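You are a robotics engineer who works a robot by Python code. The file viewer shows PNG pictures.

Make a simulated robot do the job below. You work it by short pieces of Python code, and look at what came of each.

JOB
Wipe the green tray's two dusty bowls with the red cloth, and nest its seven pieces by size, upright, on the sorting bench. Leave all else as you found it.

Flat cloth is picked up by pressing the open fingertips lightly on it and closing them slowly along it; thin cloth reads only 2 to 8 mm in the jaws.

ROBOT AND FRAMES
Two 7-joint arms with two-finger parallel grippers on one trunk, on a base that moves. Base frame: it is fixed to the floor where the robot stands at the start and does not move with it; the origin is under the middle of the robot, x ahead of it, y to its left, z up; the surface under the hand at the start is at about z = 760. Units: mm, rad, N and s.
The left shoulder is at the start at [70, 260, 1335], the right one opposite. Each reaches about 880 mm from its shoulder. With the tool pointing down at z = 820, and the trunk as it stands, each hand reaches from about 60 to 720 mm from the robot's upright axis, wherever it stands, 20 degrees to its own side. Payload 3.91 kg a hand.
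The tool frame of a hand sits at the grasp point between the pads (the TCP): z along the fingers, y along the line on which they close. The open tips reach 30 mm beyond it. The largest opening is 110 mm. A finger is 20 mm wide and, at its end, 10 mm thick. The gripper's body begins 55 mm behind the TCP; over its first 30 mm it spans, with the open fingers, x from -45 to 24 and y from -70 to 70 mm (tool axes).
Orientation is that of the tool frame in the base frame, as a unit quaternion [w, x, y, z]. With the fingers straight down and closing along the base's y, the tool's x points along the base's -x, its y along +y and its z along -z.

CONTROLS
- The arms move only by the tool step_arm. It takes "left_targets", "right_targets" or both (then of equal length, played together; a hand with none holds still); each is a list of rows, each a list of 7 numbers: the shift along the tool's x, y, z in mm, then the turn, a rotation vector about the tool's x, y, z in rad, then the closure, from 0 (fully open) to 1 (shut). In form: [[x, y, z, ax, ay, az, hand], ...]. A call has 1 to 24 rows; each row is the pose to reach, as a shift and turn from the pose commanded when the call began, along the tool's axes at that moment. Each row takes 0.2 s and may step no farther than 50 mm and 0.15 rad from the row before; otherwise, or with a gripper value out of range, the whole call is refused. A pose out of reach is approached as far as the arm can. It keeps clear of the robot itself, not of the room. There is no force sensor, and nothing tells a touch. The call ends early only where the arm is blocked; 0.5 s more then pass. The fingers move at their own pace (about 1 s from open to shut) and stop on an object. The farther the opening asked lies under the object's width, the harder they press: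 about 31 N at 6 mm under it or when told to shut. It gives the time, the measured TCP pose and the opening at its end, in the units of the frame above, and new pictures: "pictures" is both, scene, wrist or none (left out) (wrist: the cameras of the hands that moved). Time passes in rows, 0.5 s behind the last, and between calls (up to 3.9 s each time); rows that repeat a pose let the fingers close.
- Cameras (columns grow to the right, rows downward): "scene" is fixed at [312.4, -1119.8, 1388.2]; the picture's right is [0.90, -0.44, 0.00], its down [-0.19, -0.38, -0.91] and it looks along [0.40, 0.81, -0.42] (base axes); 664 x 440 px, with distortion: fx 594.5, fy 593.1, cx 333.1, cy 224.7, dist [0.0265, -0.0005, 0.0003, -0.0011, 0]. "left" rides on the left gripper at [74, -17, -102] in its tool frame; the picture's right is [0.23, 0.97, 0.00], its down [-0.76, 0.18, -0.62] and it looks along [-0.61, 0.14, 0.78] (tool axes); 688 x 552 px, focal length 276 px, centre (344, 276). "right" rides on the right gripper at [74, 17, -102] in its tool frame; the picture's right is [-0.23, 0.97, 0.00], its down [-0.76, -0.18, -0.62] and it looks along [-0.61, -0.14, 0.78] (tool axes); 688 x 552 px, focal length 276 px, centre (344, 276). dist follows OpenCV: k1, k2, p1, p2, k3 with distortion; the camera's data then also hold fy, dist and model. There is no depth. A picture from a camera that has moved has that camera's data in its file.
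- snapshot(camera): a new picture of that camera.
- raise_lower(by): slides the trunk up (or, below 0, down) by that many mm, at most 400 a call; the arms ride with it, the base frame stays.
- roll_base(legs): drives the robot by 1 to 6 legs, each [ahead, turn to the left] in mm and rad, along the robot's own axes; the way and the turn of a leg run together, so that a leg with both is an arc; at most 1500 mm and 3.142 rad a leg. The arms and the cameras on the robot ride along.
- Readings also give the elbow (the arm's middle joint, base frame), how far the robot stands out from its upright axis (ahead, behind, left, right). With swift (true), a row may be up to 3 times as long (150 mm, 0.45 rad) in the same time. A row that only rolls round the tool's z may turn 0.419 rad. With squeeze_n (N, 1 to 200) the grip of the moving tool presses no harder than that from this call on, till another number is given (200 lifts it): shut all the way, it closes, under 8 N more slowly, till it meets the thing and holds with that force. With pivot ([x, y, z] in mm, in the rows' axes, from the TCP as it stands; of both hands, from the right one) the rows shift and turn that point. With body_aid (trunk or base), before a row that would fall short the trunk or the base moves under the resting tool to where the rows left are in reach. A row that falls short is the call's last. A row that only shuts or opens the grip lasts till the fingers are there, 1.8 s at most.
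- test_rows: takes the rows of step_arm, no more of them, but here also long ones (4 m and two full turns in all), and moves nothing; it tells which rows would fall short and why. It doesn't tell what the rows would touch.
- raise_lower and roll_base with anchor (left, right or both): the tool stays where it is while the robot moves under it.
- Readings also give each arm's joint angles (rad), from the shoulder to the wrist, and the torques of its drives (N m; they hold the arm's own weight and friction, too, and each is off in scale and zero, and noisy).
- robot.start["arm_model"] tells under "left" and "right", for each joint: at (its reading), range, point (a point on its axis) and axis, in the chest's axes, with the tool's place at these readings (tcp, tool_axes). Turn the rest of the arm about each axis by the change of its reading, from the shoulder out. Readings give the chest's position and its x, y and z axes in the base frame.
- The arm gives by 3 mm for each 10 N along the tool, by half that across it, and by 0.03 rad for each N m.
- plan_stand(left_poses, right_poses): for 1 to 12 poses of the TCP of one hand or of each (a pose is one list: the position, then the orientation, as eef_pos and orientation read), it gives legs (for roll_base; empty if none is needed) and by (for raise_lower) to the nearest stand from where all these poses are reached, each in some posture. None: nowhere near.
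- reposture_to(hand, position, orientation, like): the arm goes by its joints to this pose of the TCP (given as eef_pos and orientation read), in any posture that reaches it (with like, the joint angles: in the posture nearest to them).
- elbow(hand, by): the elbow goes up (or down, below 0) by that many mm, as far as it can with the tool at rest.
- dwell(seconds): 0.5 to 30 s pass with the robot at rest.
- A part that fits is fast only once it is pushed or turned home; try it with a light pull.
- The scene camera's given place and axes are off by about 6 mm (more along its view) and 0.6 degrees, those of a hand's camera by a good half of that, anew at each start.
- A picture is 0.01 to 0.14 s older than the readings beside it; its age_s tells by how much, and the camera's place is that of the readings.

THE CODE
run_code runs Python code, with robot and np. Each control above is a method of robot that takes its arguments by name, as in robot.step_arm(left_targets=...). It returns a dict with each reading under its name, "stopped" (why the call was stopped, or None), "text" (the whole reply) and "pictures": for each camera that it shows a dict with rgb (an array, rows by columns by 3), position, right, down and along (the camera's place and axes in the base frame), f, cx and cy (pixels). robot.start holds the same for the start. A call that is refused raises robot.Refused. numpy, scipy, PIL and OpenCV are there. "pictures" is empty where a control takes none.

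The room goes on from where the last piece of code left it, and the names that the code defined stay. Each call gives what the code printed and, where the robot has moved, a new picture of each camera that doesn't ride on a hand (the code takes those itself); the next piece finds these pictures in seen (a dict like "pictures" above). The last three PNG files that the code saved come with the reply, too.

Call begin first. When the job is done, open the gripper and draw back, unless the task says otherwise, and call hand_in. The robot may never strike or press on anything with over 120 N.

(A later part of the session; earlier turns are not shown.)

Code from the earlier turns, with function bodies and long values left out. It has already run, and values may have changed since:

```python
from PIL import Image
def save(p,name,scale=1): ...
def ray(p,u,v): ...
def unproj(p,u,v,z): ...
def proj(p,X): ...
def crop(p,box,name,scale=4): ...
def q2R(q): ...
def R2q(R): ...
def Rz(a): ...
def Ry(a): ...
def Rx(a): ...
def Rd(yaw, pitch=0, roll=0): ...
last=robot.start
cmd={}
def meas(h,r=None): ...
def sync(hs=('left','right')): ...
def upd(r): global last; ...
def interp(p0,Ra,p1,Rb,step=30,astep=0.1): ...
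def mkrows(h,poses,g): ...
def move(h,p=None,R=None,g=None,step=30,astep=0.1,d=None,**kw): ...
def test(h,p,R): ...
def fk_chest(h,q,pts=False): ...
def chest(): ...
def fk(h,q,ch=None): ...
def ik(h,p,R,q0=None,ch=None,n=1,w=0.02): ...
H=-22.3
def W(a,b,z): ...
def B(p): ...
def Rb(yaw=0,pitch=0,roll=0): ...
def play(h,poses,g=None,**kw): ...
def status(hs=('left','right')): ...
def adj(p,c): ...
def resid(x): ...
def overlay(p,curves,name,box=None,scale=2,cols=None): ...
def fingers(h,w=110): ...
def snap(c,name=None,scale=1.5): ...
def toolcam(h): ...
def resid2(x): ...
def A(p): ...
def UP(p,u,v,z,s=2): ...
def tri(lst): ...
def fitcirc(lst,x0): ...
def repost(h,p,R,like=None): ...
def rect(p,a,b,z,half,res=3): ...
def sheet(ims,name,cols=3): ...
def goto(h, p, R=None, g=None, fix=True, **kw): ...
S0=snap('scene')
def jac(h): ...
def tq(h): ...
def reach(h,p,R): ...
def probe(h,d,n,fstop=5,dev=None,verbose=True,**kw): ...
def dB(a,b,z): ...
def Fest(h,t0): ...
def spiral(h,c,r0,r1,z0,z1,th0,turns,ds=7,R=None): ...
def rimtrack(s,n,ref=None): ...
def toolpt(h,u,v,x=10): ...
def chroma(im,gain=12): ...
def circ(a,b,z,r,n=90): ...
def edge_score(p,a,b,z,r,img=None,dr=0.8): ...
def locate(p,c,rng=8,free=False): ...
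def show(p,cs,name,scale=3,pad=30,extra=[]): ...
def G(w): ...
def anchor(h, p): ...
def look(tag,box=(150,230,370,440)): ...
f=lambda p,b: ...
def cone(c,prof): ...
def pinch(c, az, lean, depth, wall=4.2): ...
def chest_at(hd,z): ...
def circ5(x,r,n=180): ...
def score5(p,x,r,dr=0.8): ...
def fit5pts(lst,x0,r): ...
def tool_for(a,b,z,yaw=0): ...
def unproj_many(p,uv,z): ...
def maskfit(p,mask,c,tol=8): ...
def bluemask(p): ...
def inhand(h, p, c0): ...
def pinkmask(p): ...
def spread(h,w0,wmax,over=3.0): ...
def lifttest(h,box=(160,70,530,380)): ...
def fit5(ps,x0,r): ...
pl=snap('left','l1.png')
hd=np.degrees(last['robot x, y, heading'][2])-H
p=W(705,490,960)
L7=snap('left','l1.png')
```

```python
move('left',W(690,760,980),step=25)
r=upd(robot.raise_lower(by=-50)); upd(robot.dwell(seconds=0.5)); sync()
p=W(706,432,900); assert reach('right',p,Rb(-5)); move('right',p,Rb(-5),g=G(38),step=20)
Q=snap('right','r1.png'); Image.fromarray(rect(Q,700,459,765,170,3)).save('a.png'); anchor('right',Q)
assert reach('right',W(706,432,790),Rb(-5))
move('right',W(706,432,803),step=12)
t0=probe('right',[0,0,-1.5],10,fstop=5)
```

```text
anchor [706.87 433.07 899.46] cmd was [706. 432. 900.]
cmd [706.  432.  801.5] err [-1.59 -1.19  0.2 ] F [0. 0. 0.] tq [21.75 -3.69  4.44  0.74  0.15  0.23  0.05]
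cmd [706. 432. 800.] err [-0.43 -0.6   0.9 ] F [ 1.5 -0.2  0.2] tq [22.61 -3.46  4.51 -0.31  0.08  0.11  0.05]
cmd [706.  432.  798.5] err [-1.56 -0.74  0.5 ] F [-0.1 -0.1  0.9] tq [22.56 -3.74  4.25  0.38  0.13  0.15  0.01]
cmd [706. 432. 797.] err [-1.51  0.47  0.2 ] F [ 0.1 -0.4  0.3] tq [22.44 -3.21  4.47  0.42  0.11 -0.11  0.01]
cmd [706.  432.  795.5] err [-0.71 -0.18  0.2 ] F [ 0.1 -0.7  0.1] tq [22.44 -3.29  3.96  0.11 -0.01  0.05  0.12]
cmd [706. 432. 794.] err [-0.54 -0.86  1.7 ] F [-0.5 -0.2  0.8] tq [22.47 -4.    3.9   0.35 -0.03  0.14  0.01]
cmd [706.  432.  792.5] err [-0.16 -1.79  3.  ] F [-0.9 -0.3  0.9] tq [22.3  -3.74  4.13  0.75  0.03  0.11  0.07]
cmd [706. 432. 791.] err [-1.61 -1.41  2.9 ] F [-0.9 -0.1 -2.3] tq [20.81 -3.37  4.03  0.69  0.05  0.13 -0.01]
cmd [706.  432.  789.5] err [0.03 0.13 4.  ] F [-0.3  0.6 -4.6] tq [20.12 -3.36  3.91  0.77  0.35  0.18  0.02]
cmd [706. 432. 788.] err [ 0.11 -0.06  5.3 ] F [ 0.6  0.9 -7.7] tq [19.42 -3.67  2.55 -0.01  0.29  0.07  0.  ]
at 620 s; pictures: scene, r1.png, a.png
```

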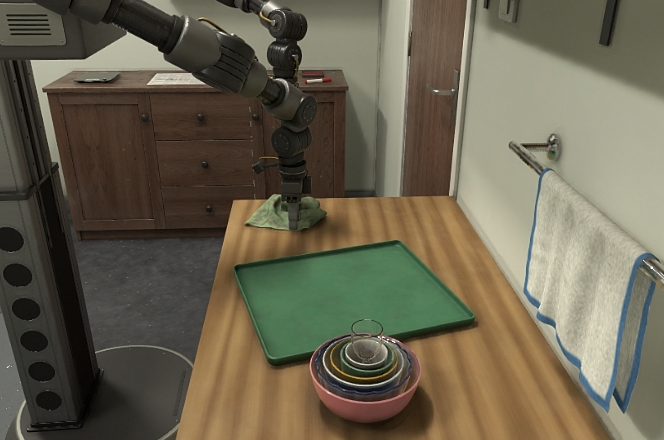

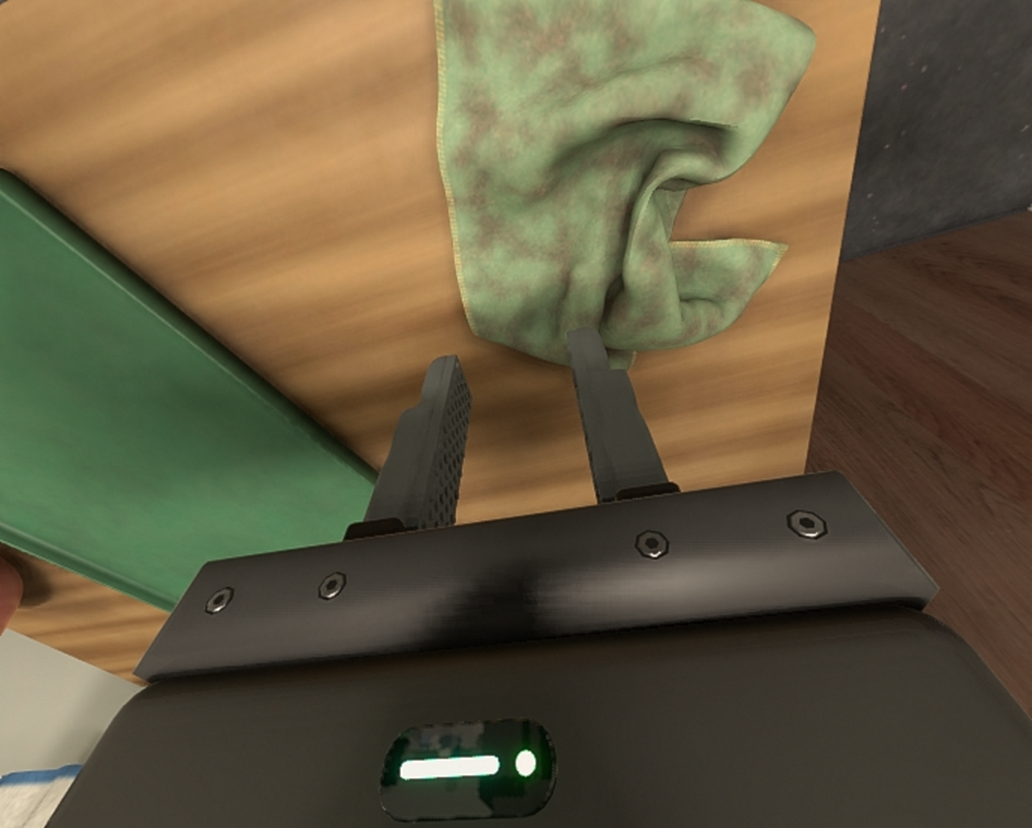

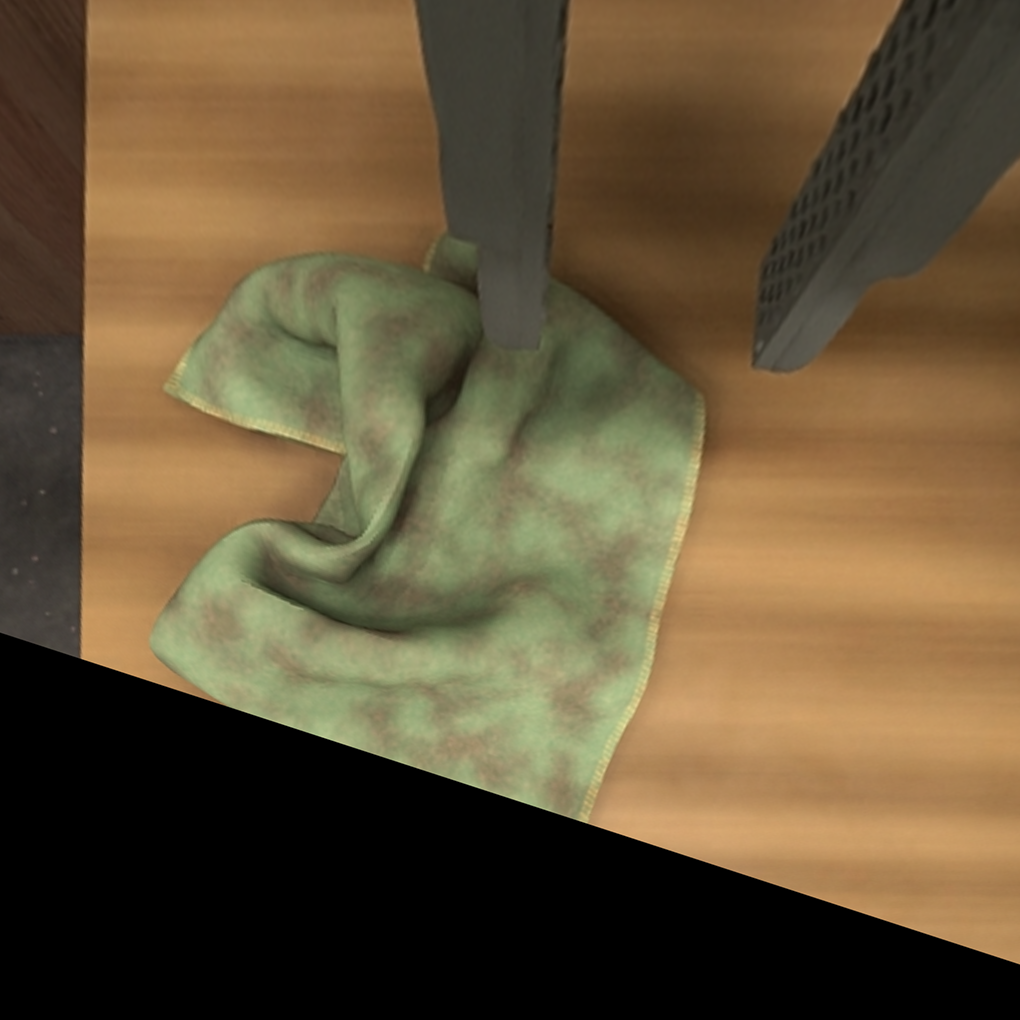

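```python
move('right',d=[0,0,2])
play('right',[cmd['right']]*9,list(np.linspace(G(33),1,7))+[1,1]); print(last['right_gripper_width'])
move('right',W(706,432,850),step=10)
move('right',W(760,400,940),step=12); print(last['right_gripper_width'])
snap('right','r1.png'); crop(snap('scene'),(200,110,400,270),'b.png',5); snap('left','l1.png')
```

```text
6.3
3.6
at 634 s; pictures: scene, r1.png, b.png, l1.png
```

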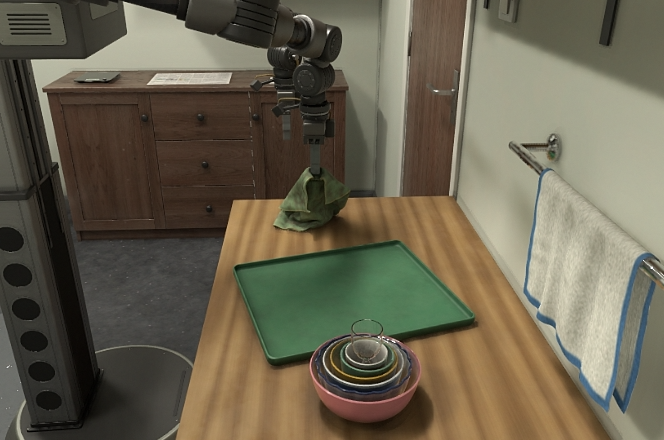

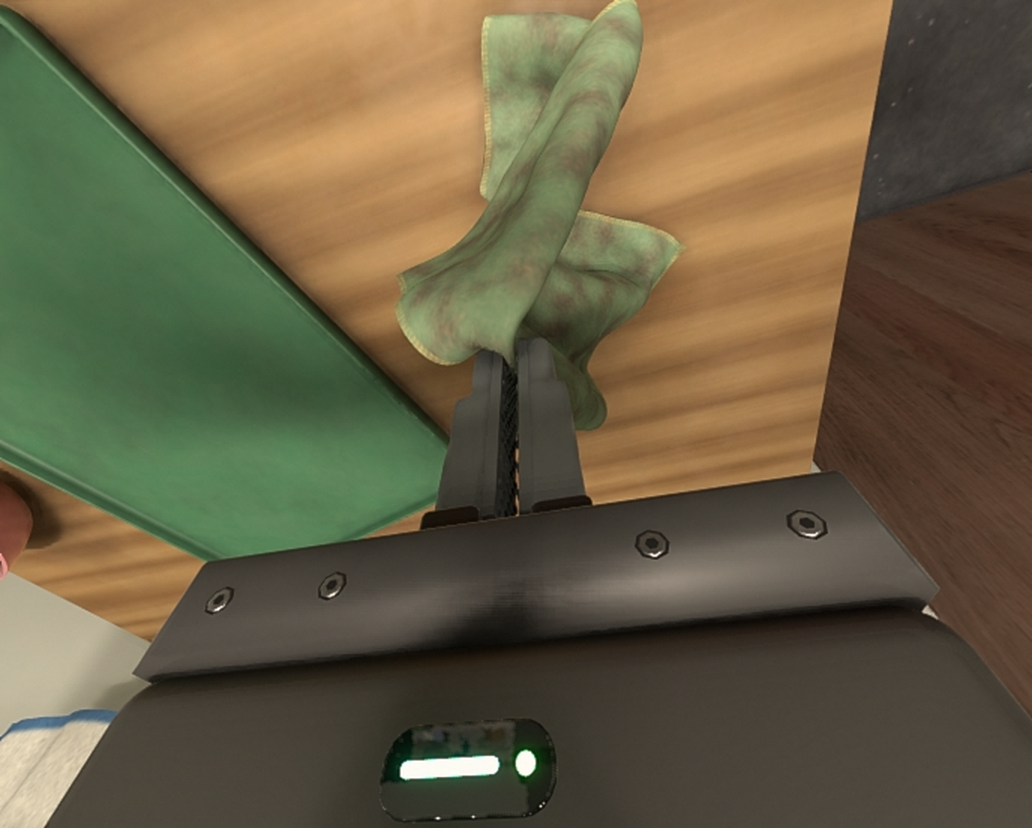

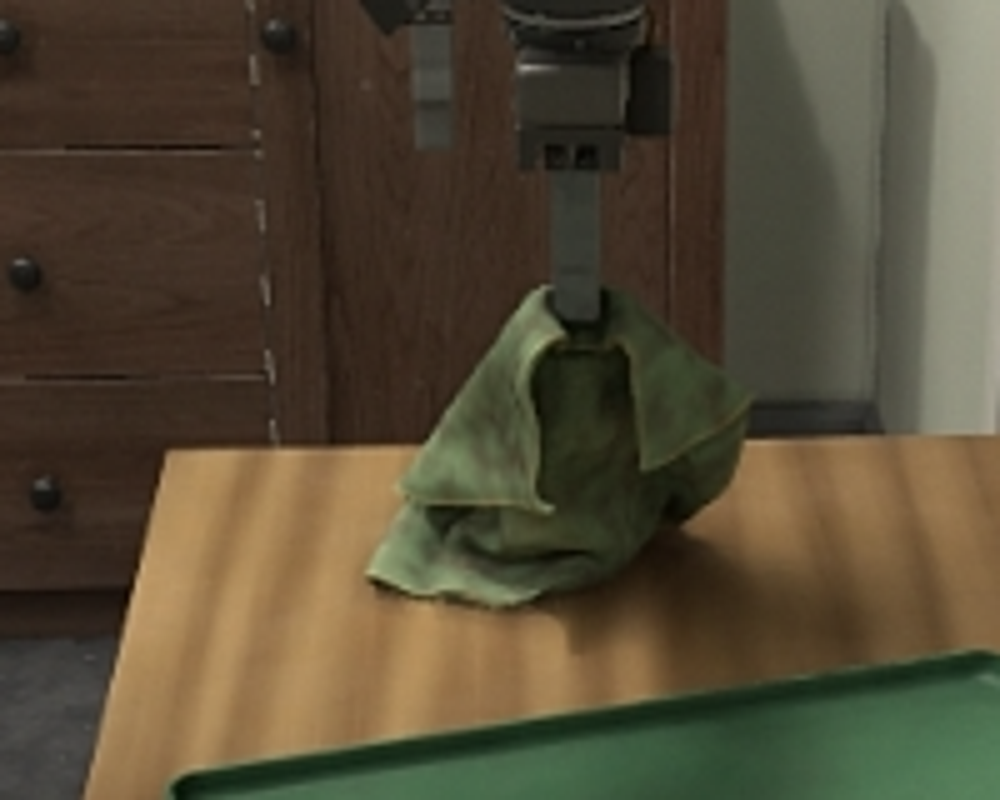

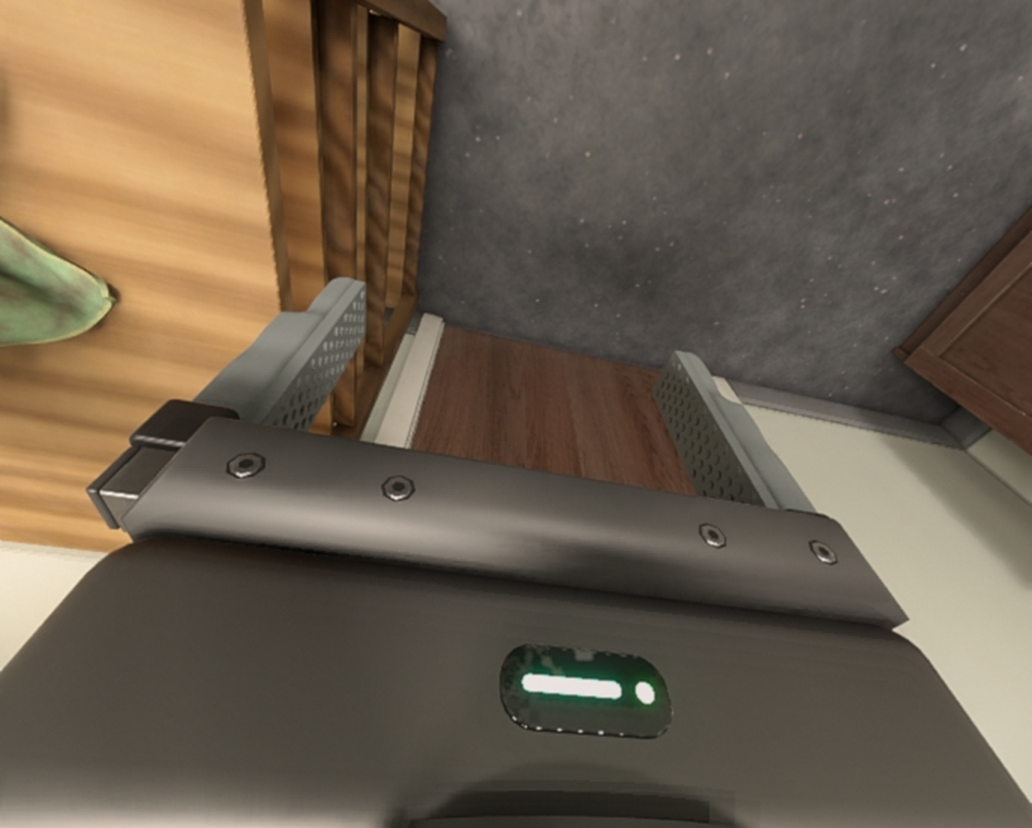

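```python
assert reach('right',W(830,385,870),Rb(-5)) 
move('right',W(830,385,930),step=12)
move('right',W(830,385,868),step=8); crop(snap('scene'),(220,110,420,270),'a.png',5)
move('right',W(790,390,832),step=6)
move('right',W(730,392,803),step=6); crop(snap('scene'),(220,110,420,270),'b.png',5)
print(last['right_gripper_width']); snap('right','r1.png')
```

```text
right hand would fall short: row 1 (row 1: joint 3 at its end (1 is at the shoulder); short by 12.0 mm and 0.0 rad; another posture of the arm reaches the last pose; with body_aid the robot looks for a place from which the rows are in reach)
Traceback (most recent call last):
  File "code91", line 2, in <module>
    assert reach('right',W(830,385,870),Rb(-5))
           ~~~~~^^^^^^^^^^^^^^^^^^^^^^^^^^^^^^^
AssertionError
at 636 s; pictures: scene
```

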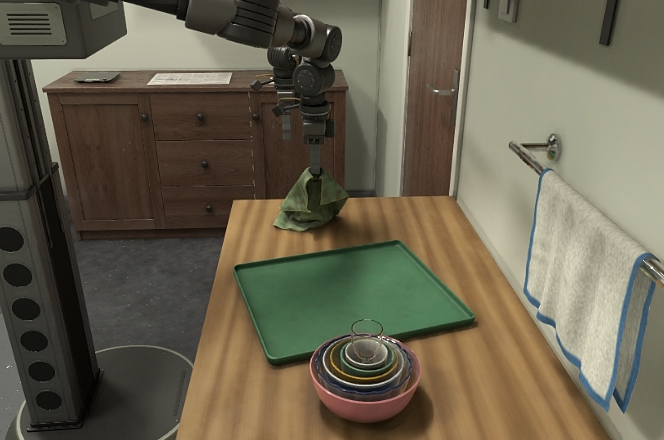

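```python
r=upd(robot.raise_lower(by=-70,anchor='both')); upd(robot.dwell(seconds=0.5)); sync(); status(); print(last['chest position'])
assert reach('right',W(820,385,868),Rb(-5)) 
move('right',W(820,385,925),step=12)
move('right',W(820,385,868),step=8); crop(snap('scene'),(220,110,420,270),'a.png',5)
move('right',W(785,390,832),step=6)
move('right',W(725,392,803),step=6); crop(snap('scene'),(220,110,420,270),'b.png',5)
print(last['right_gripper_width']); snap('right','r1.png')
```

```text
left B [692.46 760.65 930.7 ] err [0. 0. 0.] rerr [0. 0. 0.] w 109.7 q [ 1.44  0.75 -1.74  1.71 -1.33 -0.14  2.49] elb [ 544.  930. 1259.]
right B [759.11 399.42 942.  ] err [0. 0. 0.] rerr [0. 0. 0.] w 3.6 q [ 1.43  0.02 -1.67  1.13 -1.42 -0.08  2.8 ] elb [ 645.  200. 1246.]
[342.3, 320.9, 1303.1]
3.6
at 647 s; pictures: scene, a.png, b.png, r1.png
```

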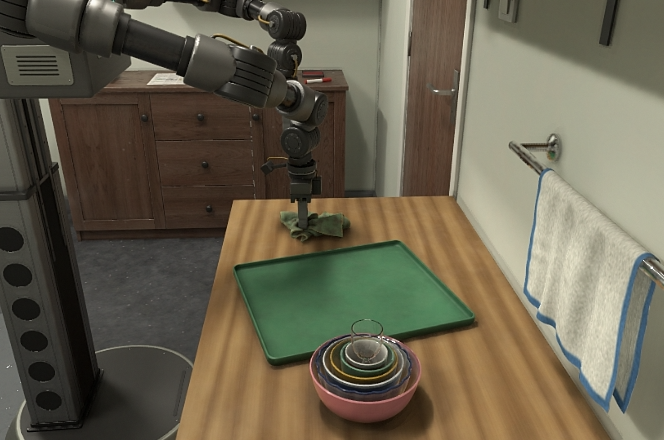

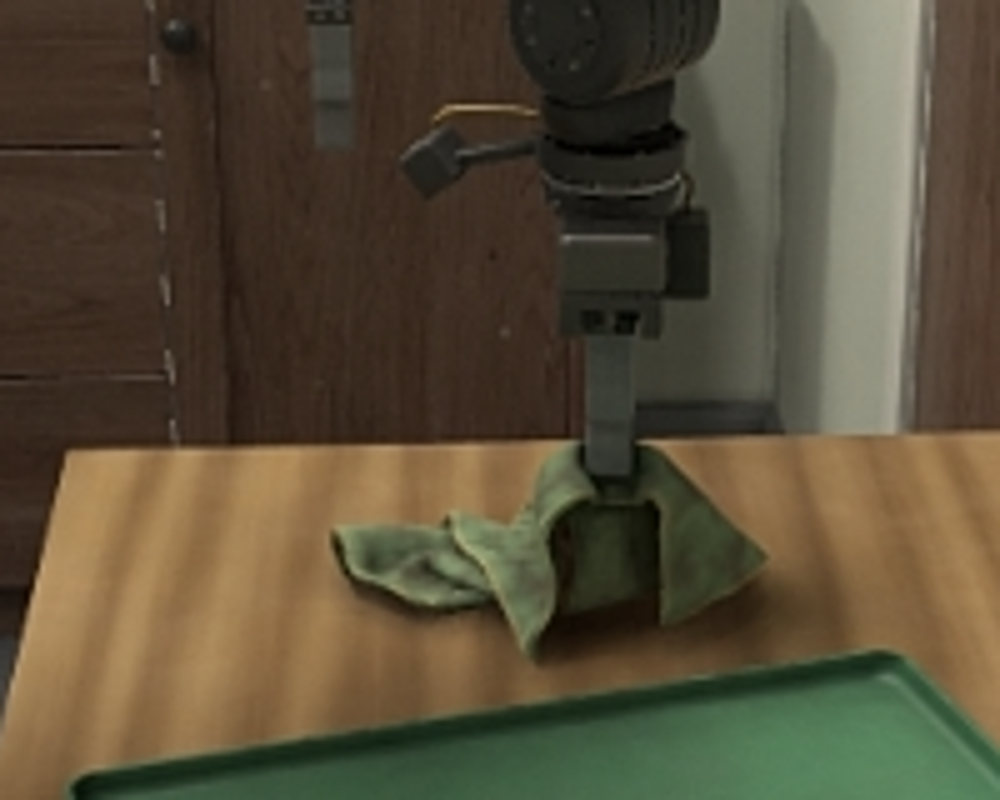

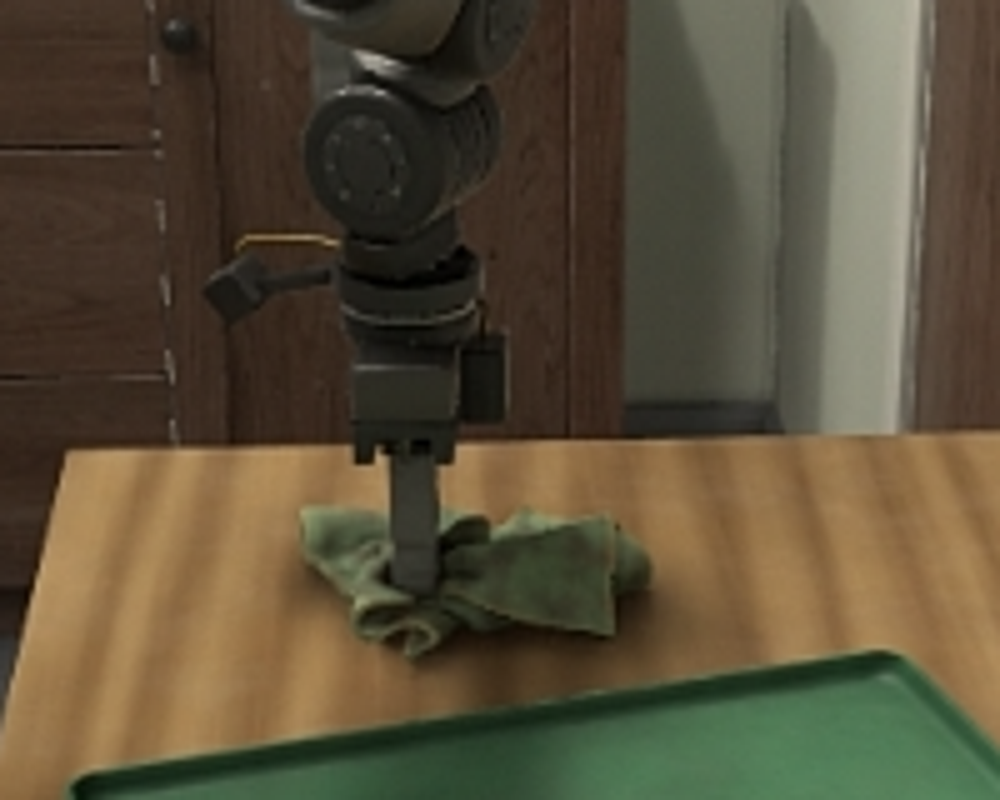

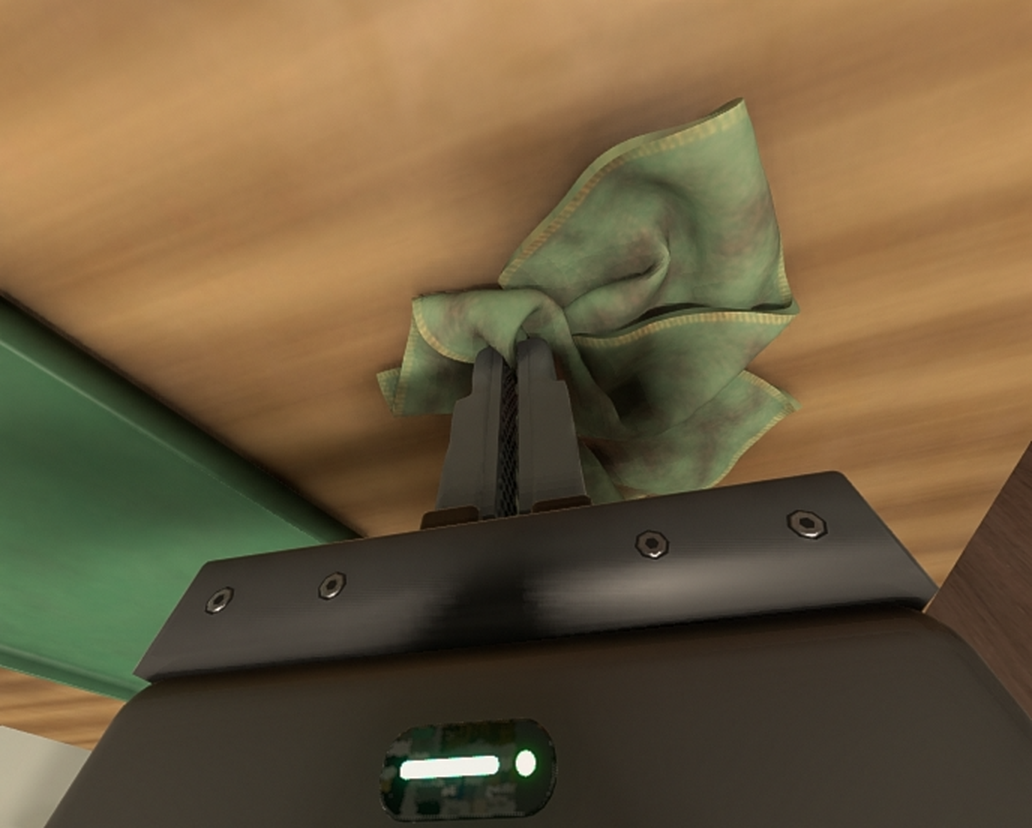

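```python
move('right',g=G(40)); move('right',W(725,392,850),step=8); move('right',W(790,410,920),step=15,g=G(100))
Q31=snap('right','r1.png'); Image.fromarray(rect(Q31,750,430,765,150,3.4)).save('a.png'); crop(snap('scene'),(220,150,420,270),'b.png',5)
```

```text
at 652 s; pictures: scene, r1.png, a.png, b.png
```

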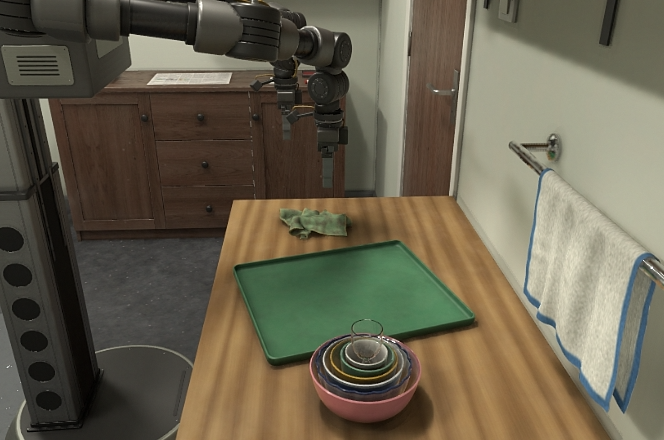

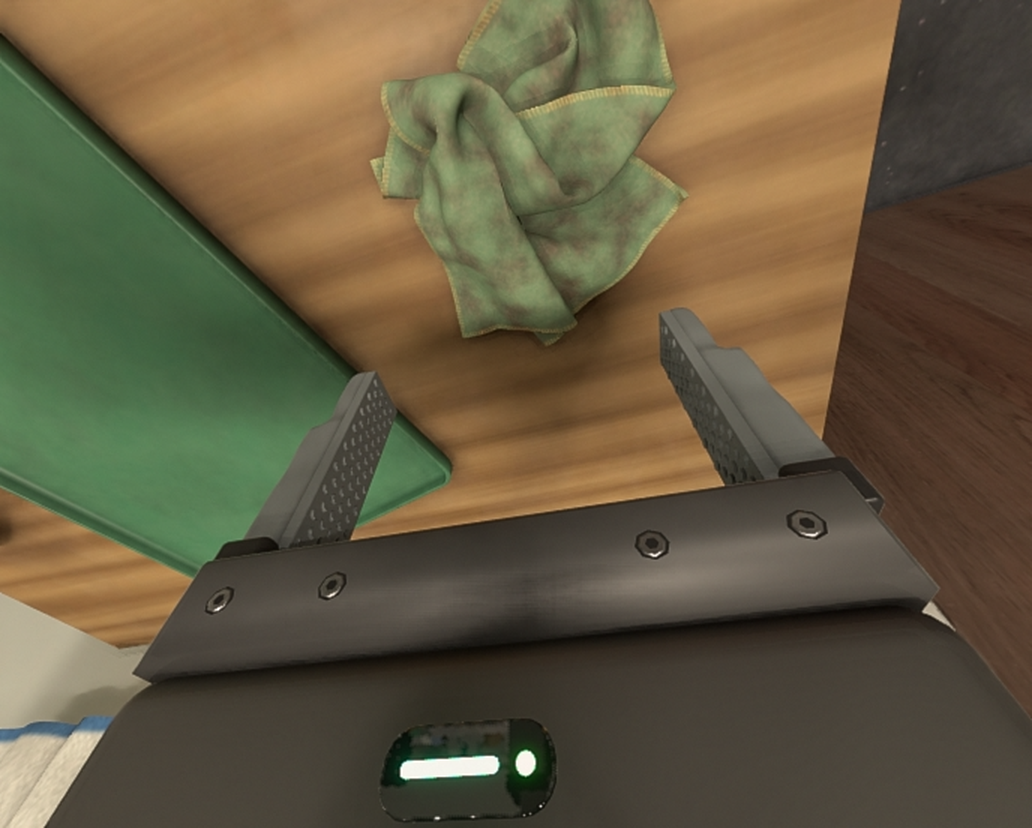

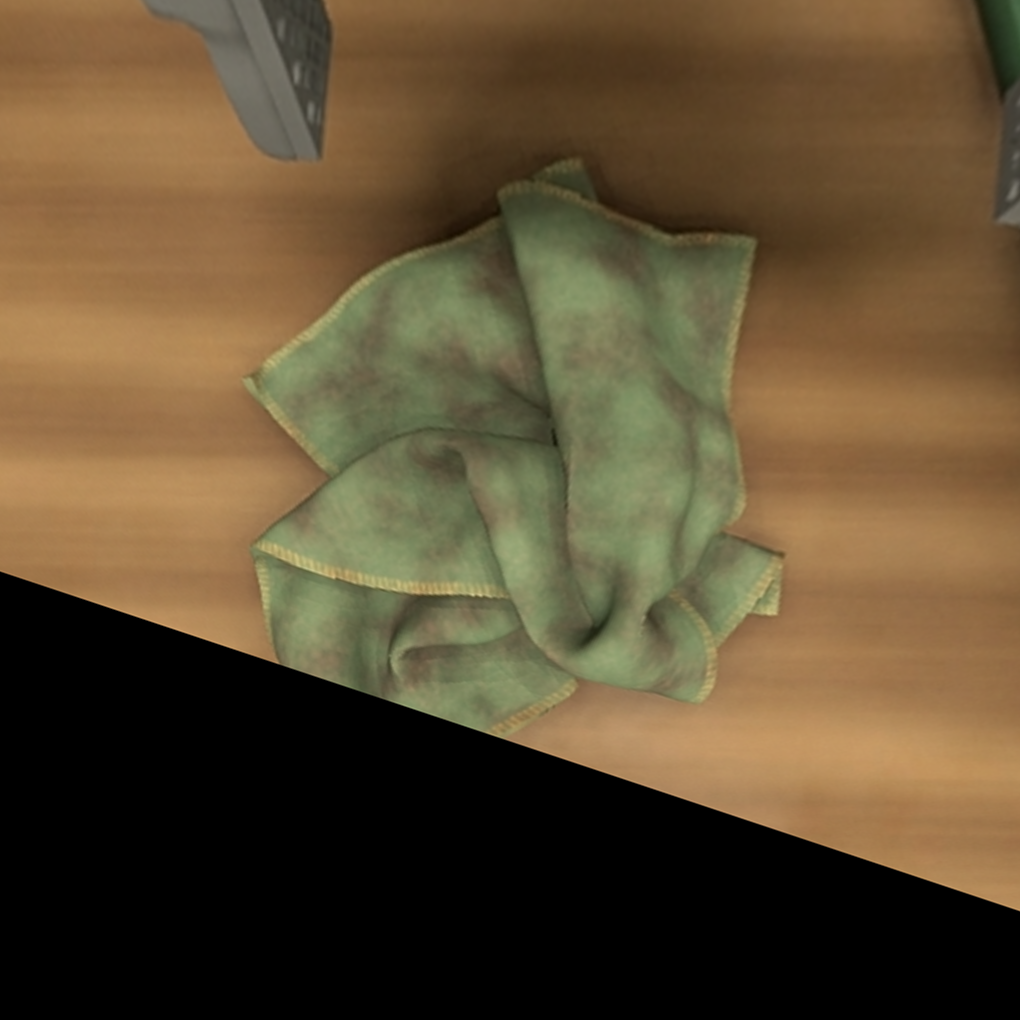

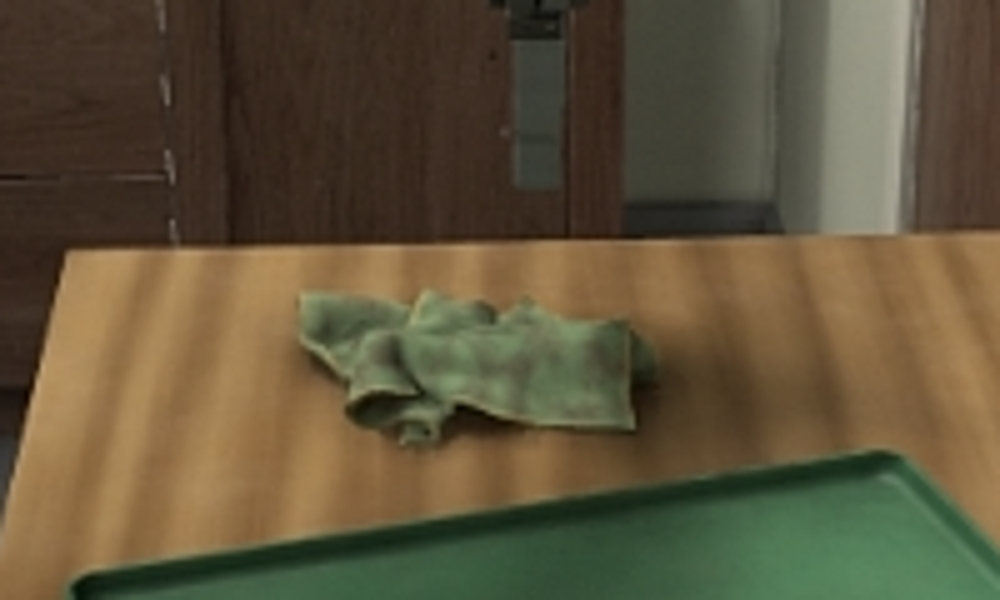

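```python
status()
```

```text
left B [692.29 760.79 930.3 ] err [-0.17  0.15 -0.4 ] rerr [0. 0. 0.] w 109.7 q [ 1.43  0.75 -1.74  1.71 -1.33 -0.14  2.49] elb [ 547.  932. 1259.]
right B [788.87 410.66 919.2 ] err [-1.13  0.66 -0.8 ] rerr [ 0.13 -0.1  -0.14] w 99.9 q [ 1.42 -0.09 -1.78  0.85 -1.33  0.02  2.65] elb [ 637.  242. 1243.]
at 652 s; pictures: none, as the robot has not moved
```

```python
p=snap('right','r0.png',1.5)
pl=snap('left')
im=rect(p,740,430,762,180,2.5)
from PIL import Image, ImageDraw
def grid(im,a,b,half,res,step=50):
    I=Image.fromarray(im); D=ImageDraw.Draw(I)
    for aa in range(int((a-half)//step+1)*step,int(a+half),step):
        y=(a+half-aa)*res; D.line([(0,y),(12,y)],fill=(255,255,0)); D.text((14,y-5),str(aa),fill=(255,255,0))
        for bb in range(int((b-half)//step+1)*step,int(b+half),step):
            x=(b+half-bb)*res; D.line([(x-3,y),(x+3,y)],fill=(255,255,0)); D.line([(x,y-3),(x,y+3)],fill=(255,255,0))
    for bb in range(int((b-half)//step+1)*step,int(b+half),step):
        x=(b+half-bb)*res; D.text((x-8,2),str(bb),fill=(255,255,0))
    return I
grid(im,740,430,180,2.5).save('g0.png')
s=snap('scene','s0.png',1.5)
```

```text
at 652 s; pictures: r0.png, g0.png, s0.png
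```

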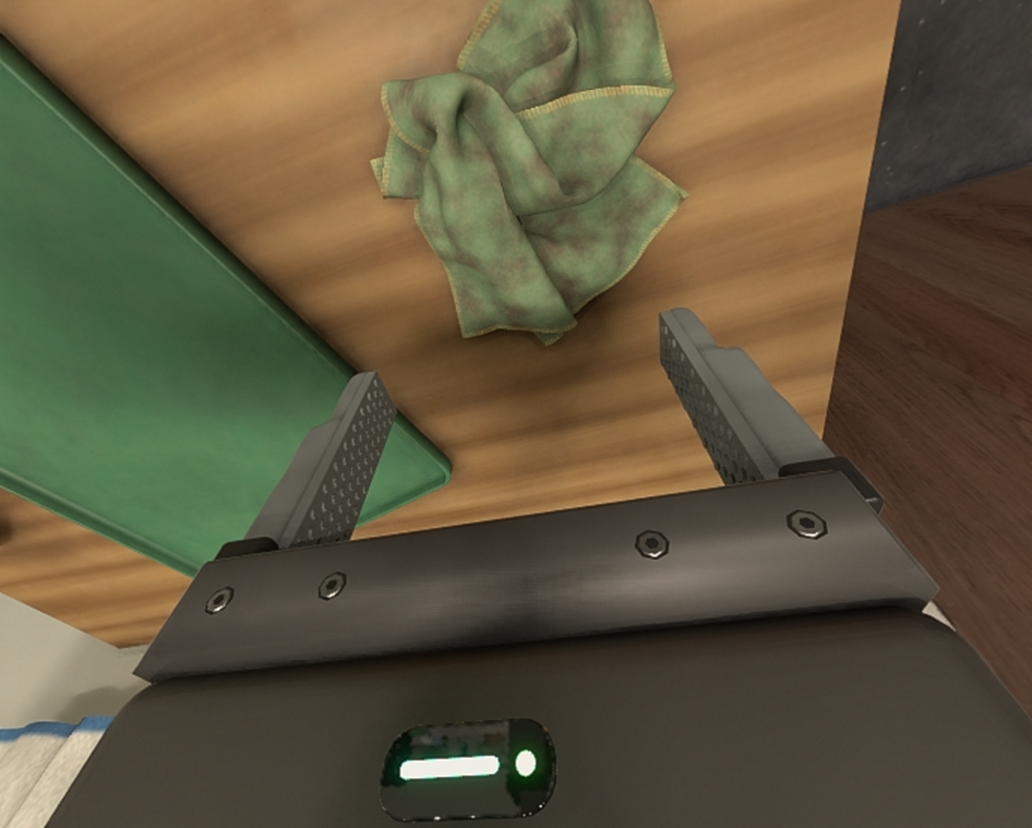

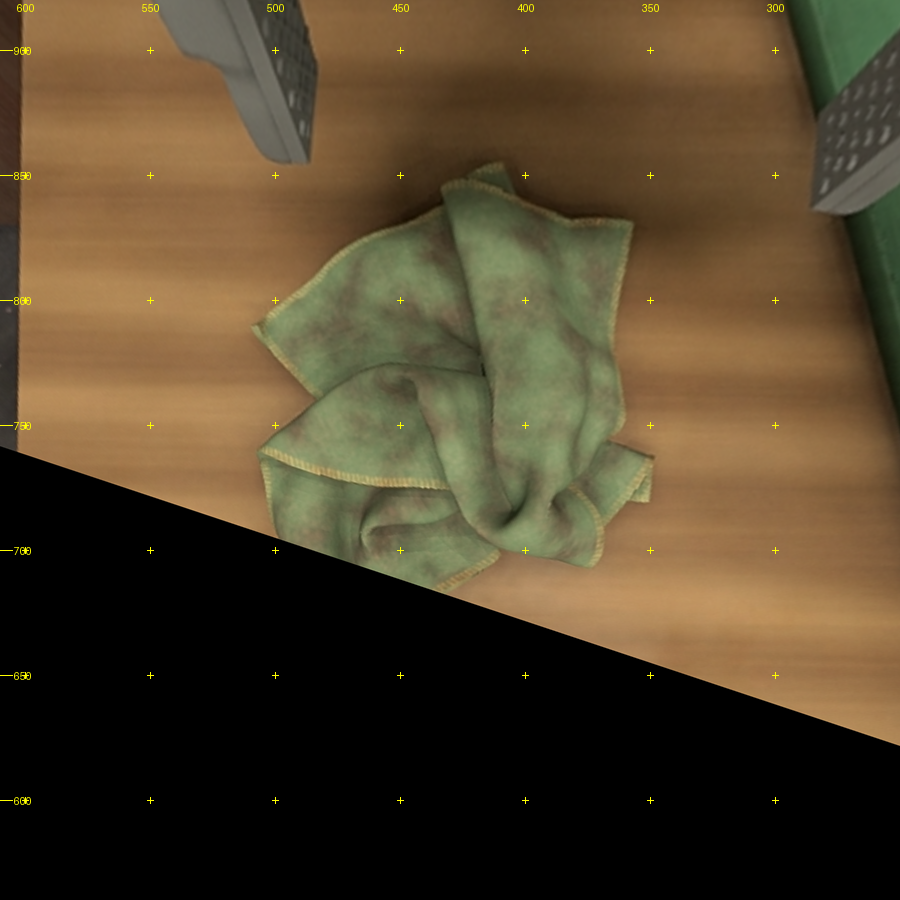

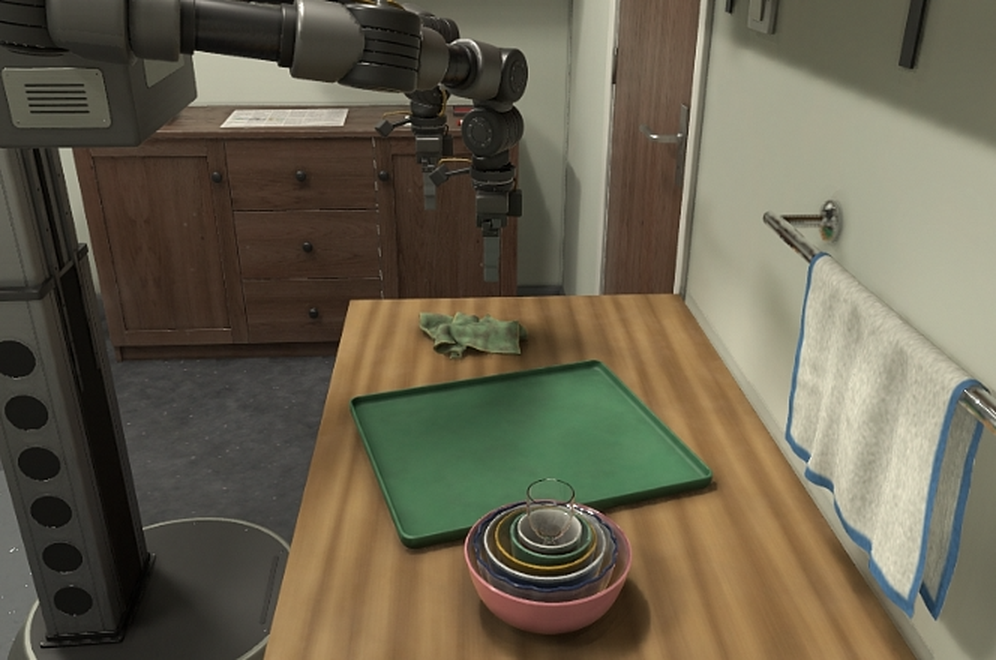

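```python
crop(s,(260,190,370,255),'s1.png',8)
p1=p
move('right',W(740,350,900),Rb(-5))
p2=snap('right','r1.png',1.5)
grid(rect(p2,760,430,762,150,3),760,430,150,3).save('g1.png')
```

```text
at 653 s; pictures: scene, s1.png, r1.png, g1.png
```

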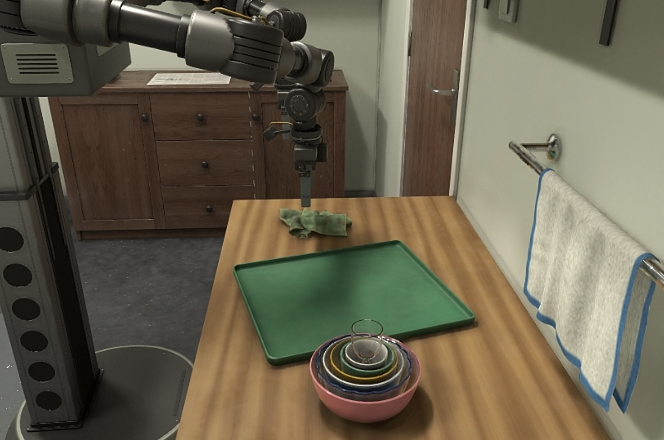

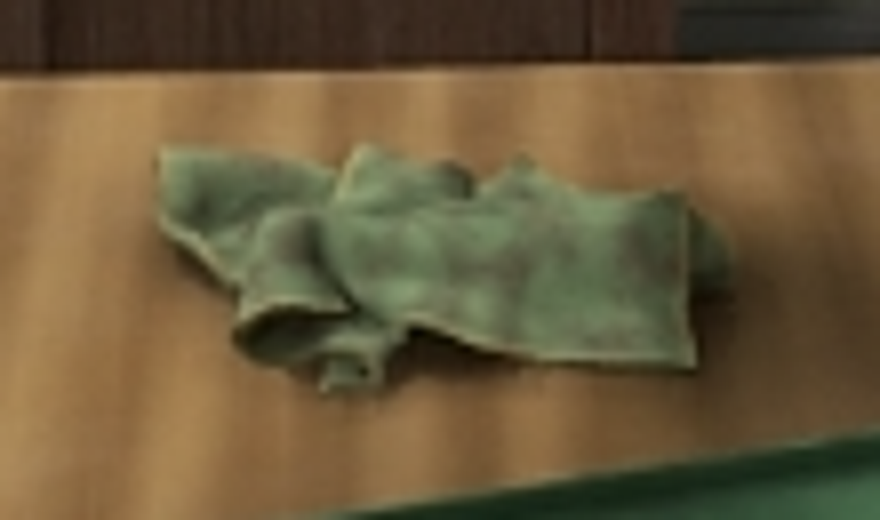

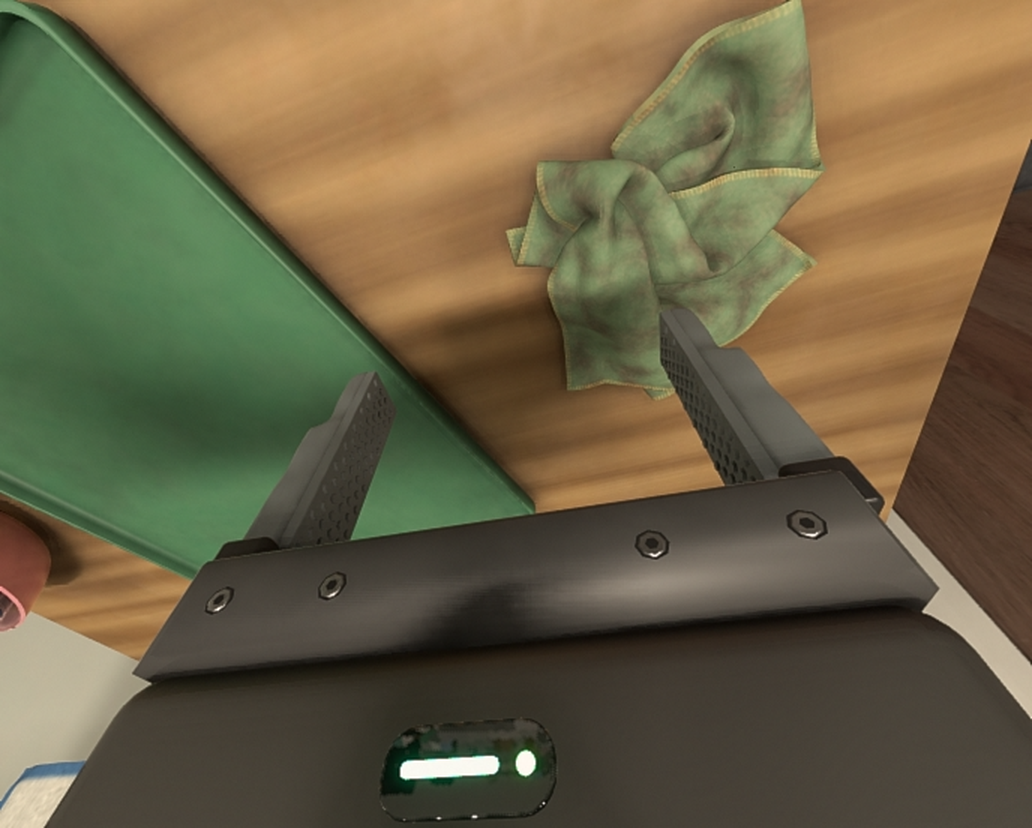

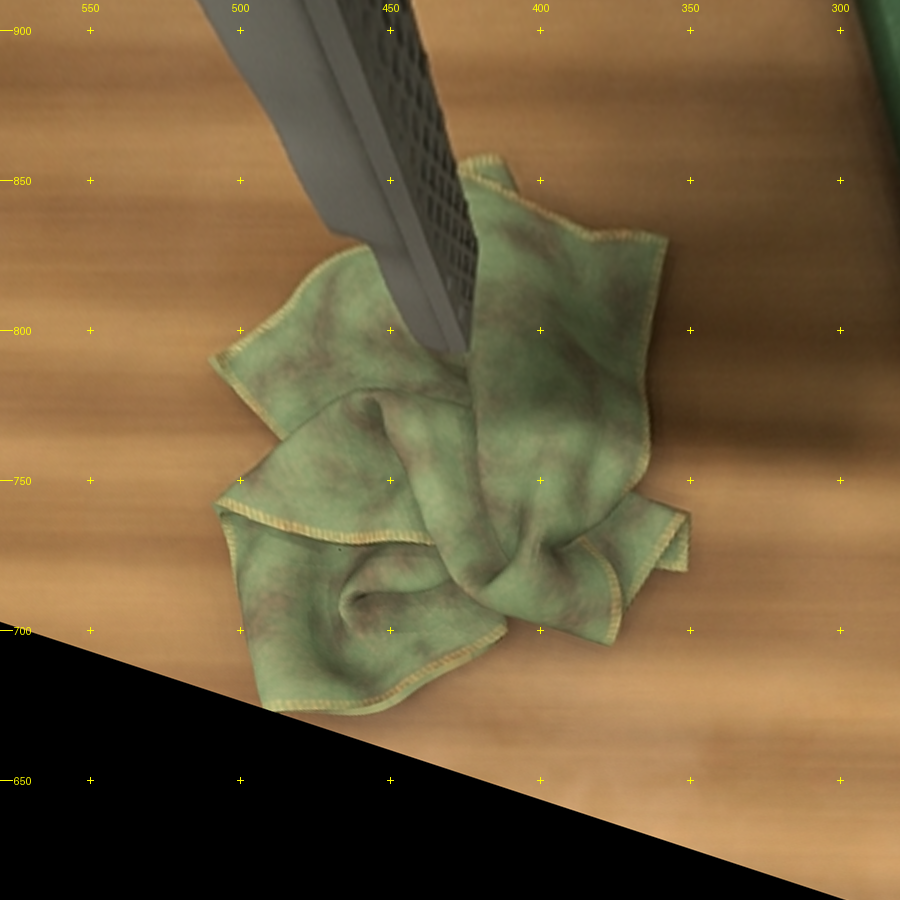

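```python
move('right',W(780,370,880),Rb(90),g=G(34),astep=0.14)
move('right',W(806,370,830),Rb(90))
status()
p=snap('right','r1.png',1.5)
grid(rect(p,790,400,762,100,4),790,400,100,4,25).save('g1.png')
```

```text
left B [692.31 761.02 930.3 ] err [-0.15  0.37 -0.4 ] rerr [0. 0. 0.] w 109.7 q [ 1.43  0.75 -1.74  1.7  -1.32 -0.14  2.49] elb [ 546.  931. 1261.]
right B [807.53 371.51 829.  ] err [ 1.53  1.51 -1.  ] rerr [ 0.35 -0.1  -0.03] w 34.7 q [ 1.35 -0.13 -2.23  0.7  -0.97  0.3   1.03] elb [ 628.  254. 1208.]
at 656 s; pictures: scene, r1.png, g1.png
```

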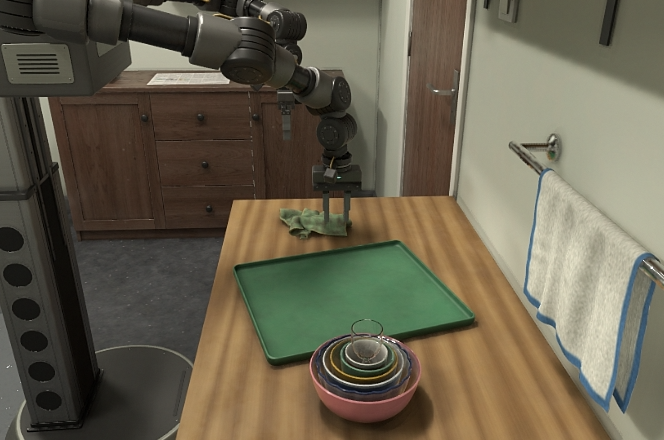

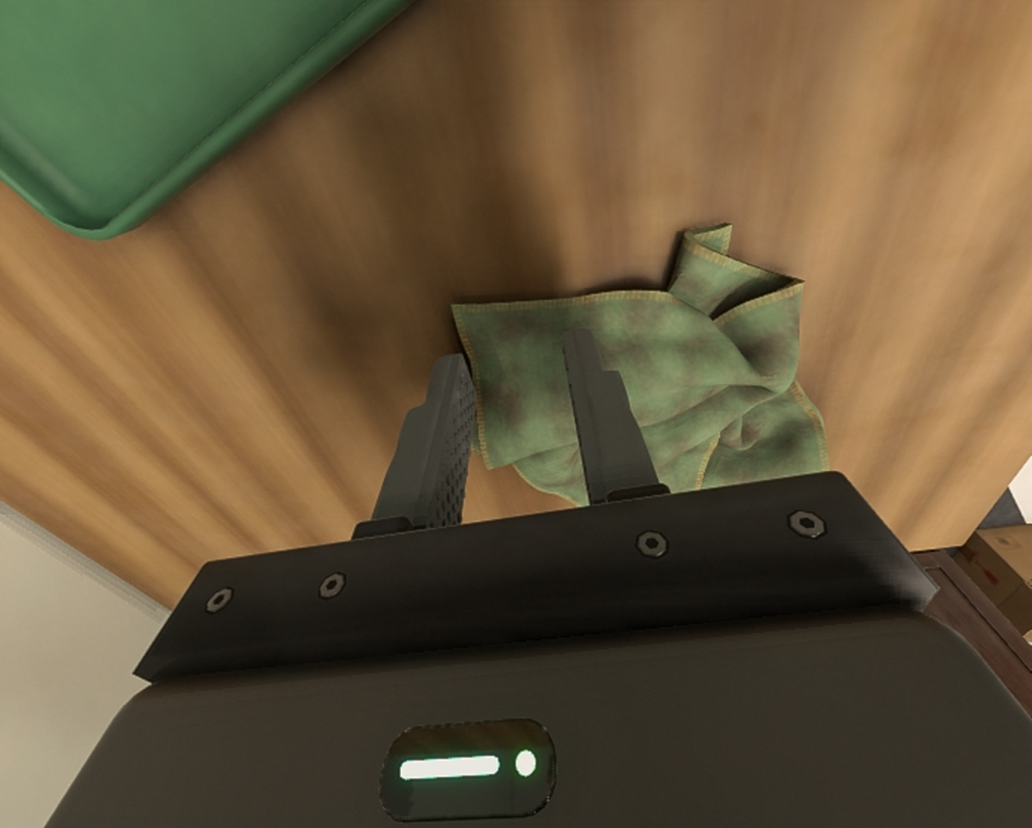

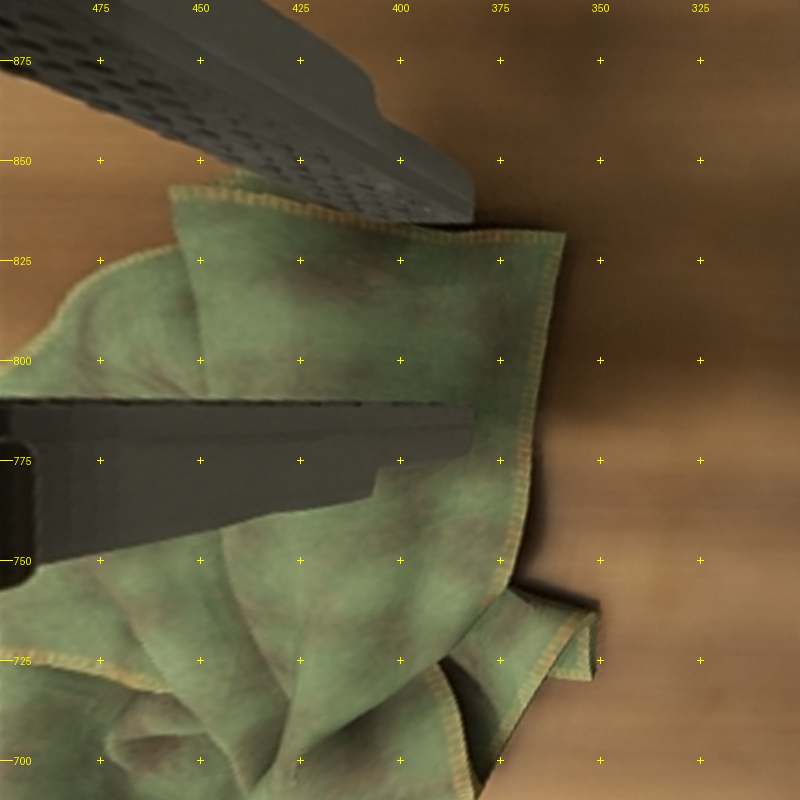

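```python
move('right',W(803,371,803),Rb(90),step=15)
t0=probe('right',(0,0,-2),9,fstop=5)
status()
p=snap('right','r1.png',1.5)
```

```text
cmd [803. 371. 801.] err [ 0.44  0.45 -0.6 ] F [0. 0. 0.] tq [26.23 -1.51  3.12 -2.71  0.08  0.09  0.  ]
cmd [803. 371. 799.] err [ 0.39 -0.76 -0.5 ] F [-0.5 -0.4  2.1] tq [27.26 -1.62  2.71 -2.54  0.09  0.    0.09]
cmd [803. 371. 797.] err [ 1.52  0.46 -0.4 ] F [ 1.2 -0.9 -2.1] tq [26.19 -0.91  1.91 -3.33 -0.03  0.08  0.07]
cmd [803. 371. 795.] err [ 1.26  0.57 -0.6 ] F [-0.1  0.4 -1.1] tq [25.85 -1.46  2.97 -2.62  0.06  0.02  0.03]
cmd [803. 371. 793.] err [ 1.6  -0.26  0.1 ] F [-0.4  0.7 -3.5] tq [24.44 -1.78  2.49 -2.32  0.01  0.1   0.06]
cmd [803. 371. 791.] err [ 1.78 -0.19  1.7 ] F [  1.3   2.  -10.7] tq [21.28 -2.15  2.28 -2.56  0.18  0.28  0.02]
left B [691.42 760.01 930.8 ] err [-1.03 -0.64  0.1 ] rerr [ 0.02 -0.11 -0.  ] w 109.7 q [ 1.43  0.75 -1.74  1.7  -1.32 -0.14  2.49] elb [ 546.  931. 1261.]
right B [804.78 370.81 792.7 ] err [ 1.78 -0.19  1.7 ] rerr [ 0.22 -0.29 -0.03] w 34.2 q [ 1.25 -0.21 -2.33  0.49 -0.92  0.39  0.99] elb [ 605.  277. 1170.]
at 660 s; pictures: scene, r1.png
```

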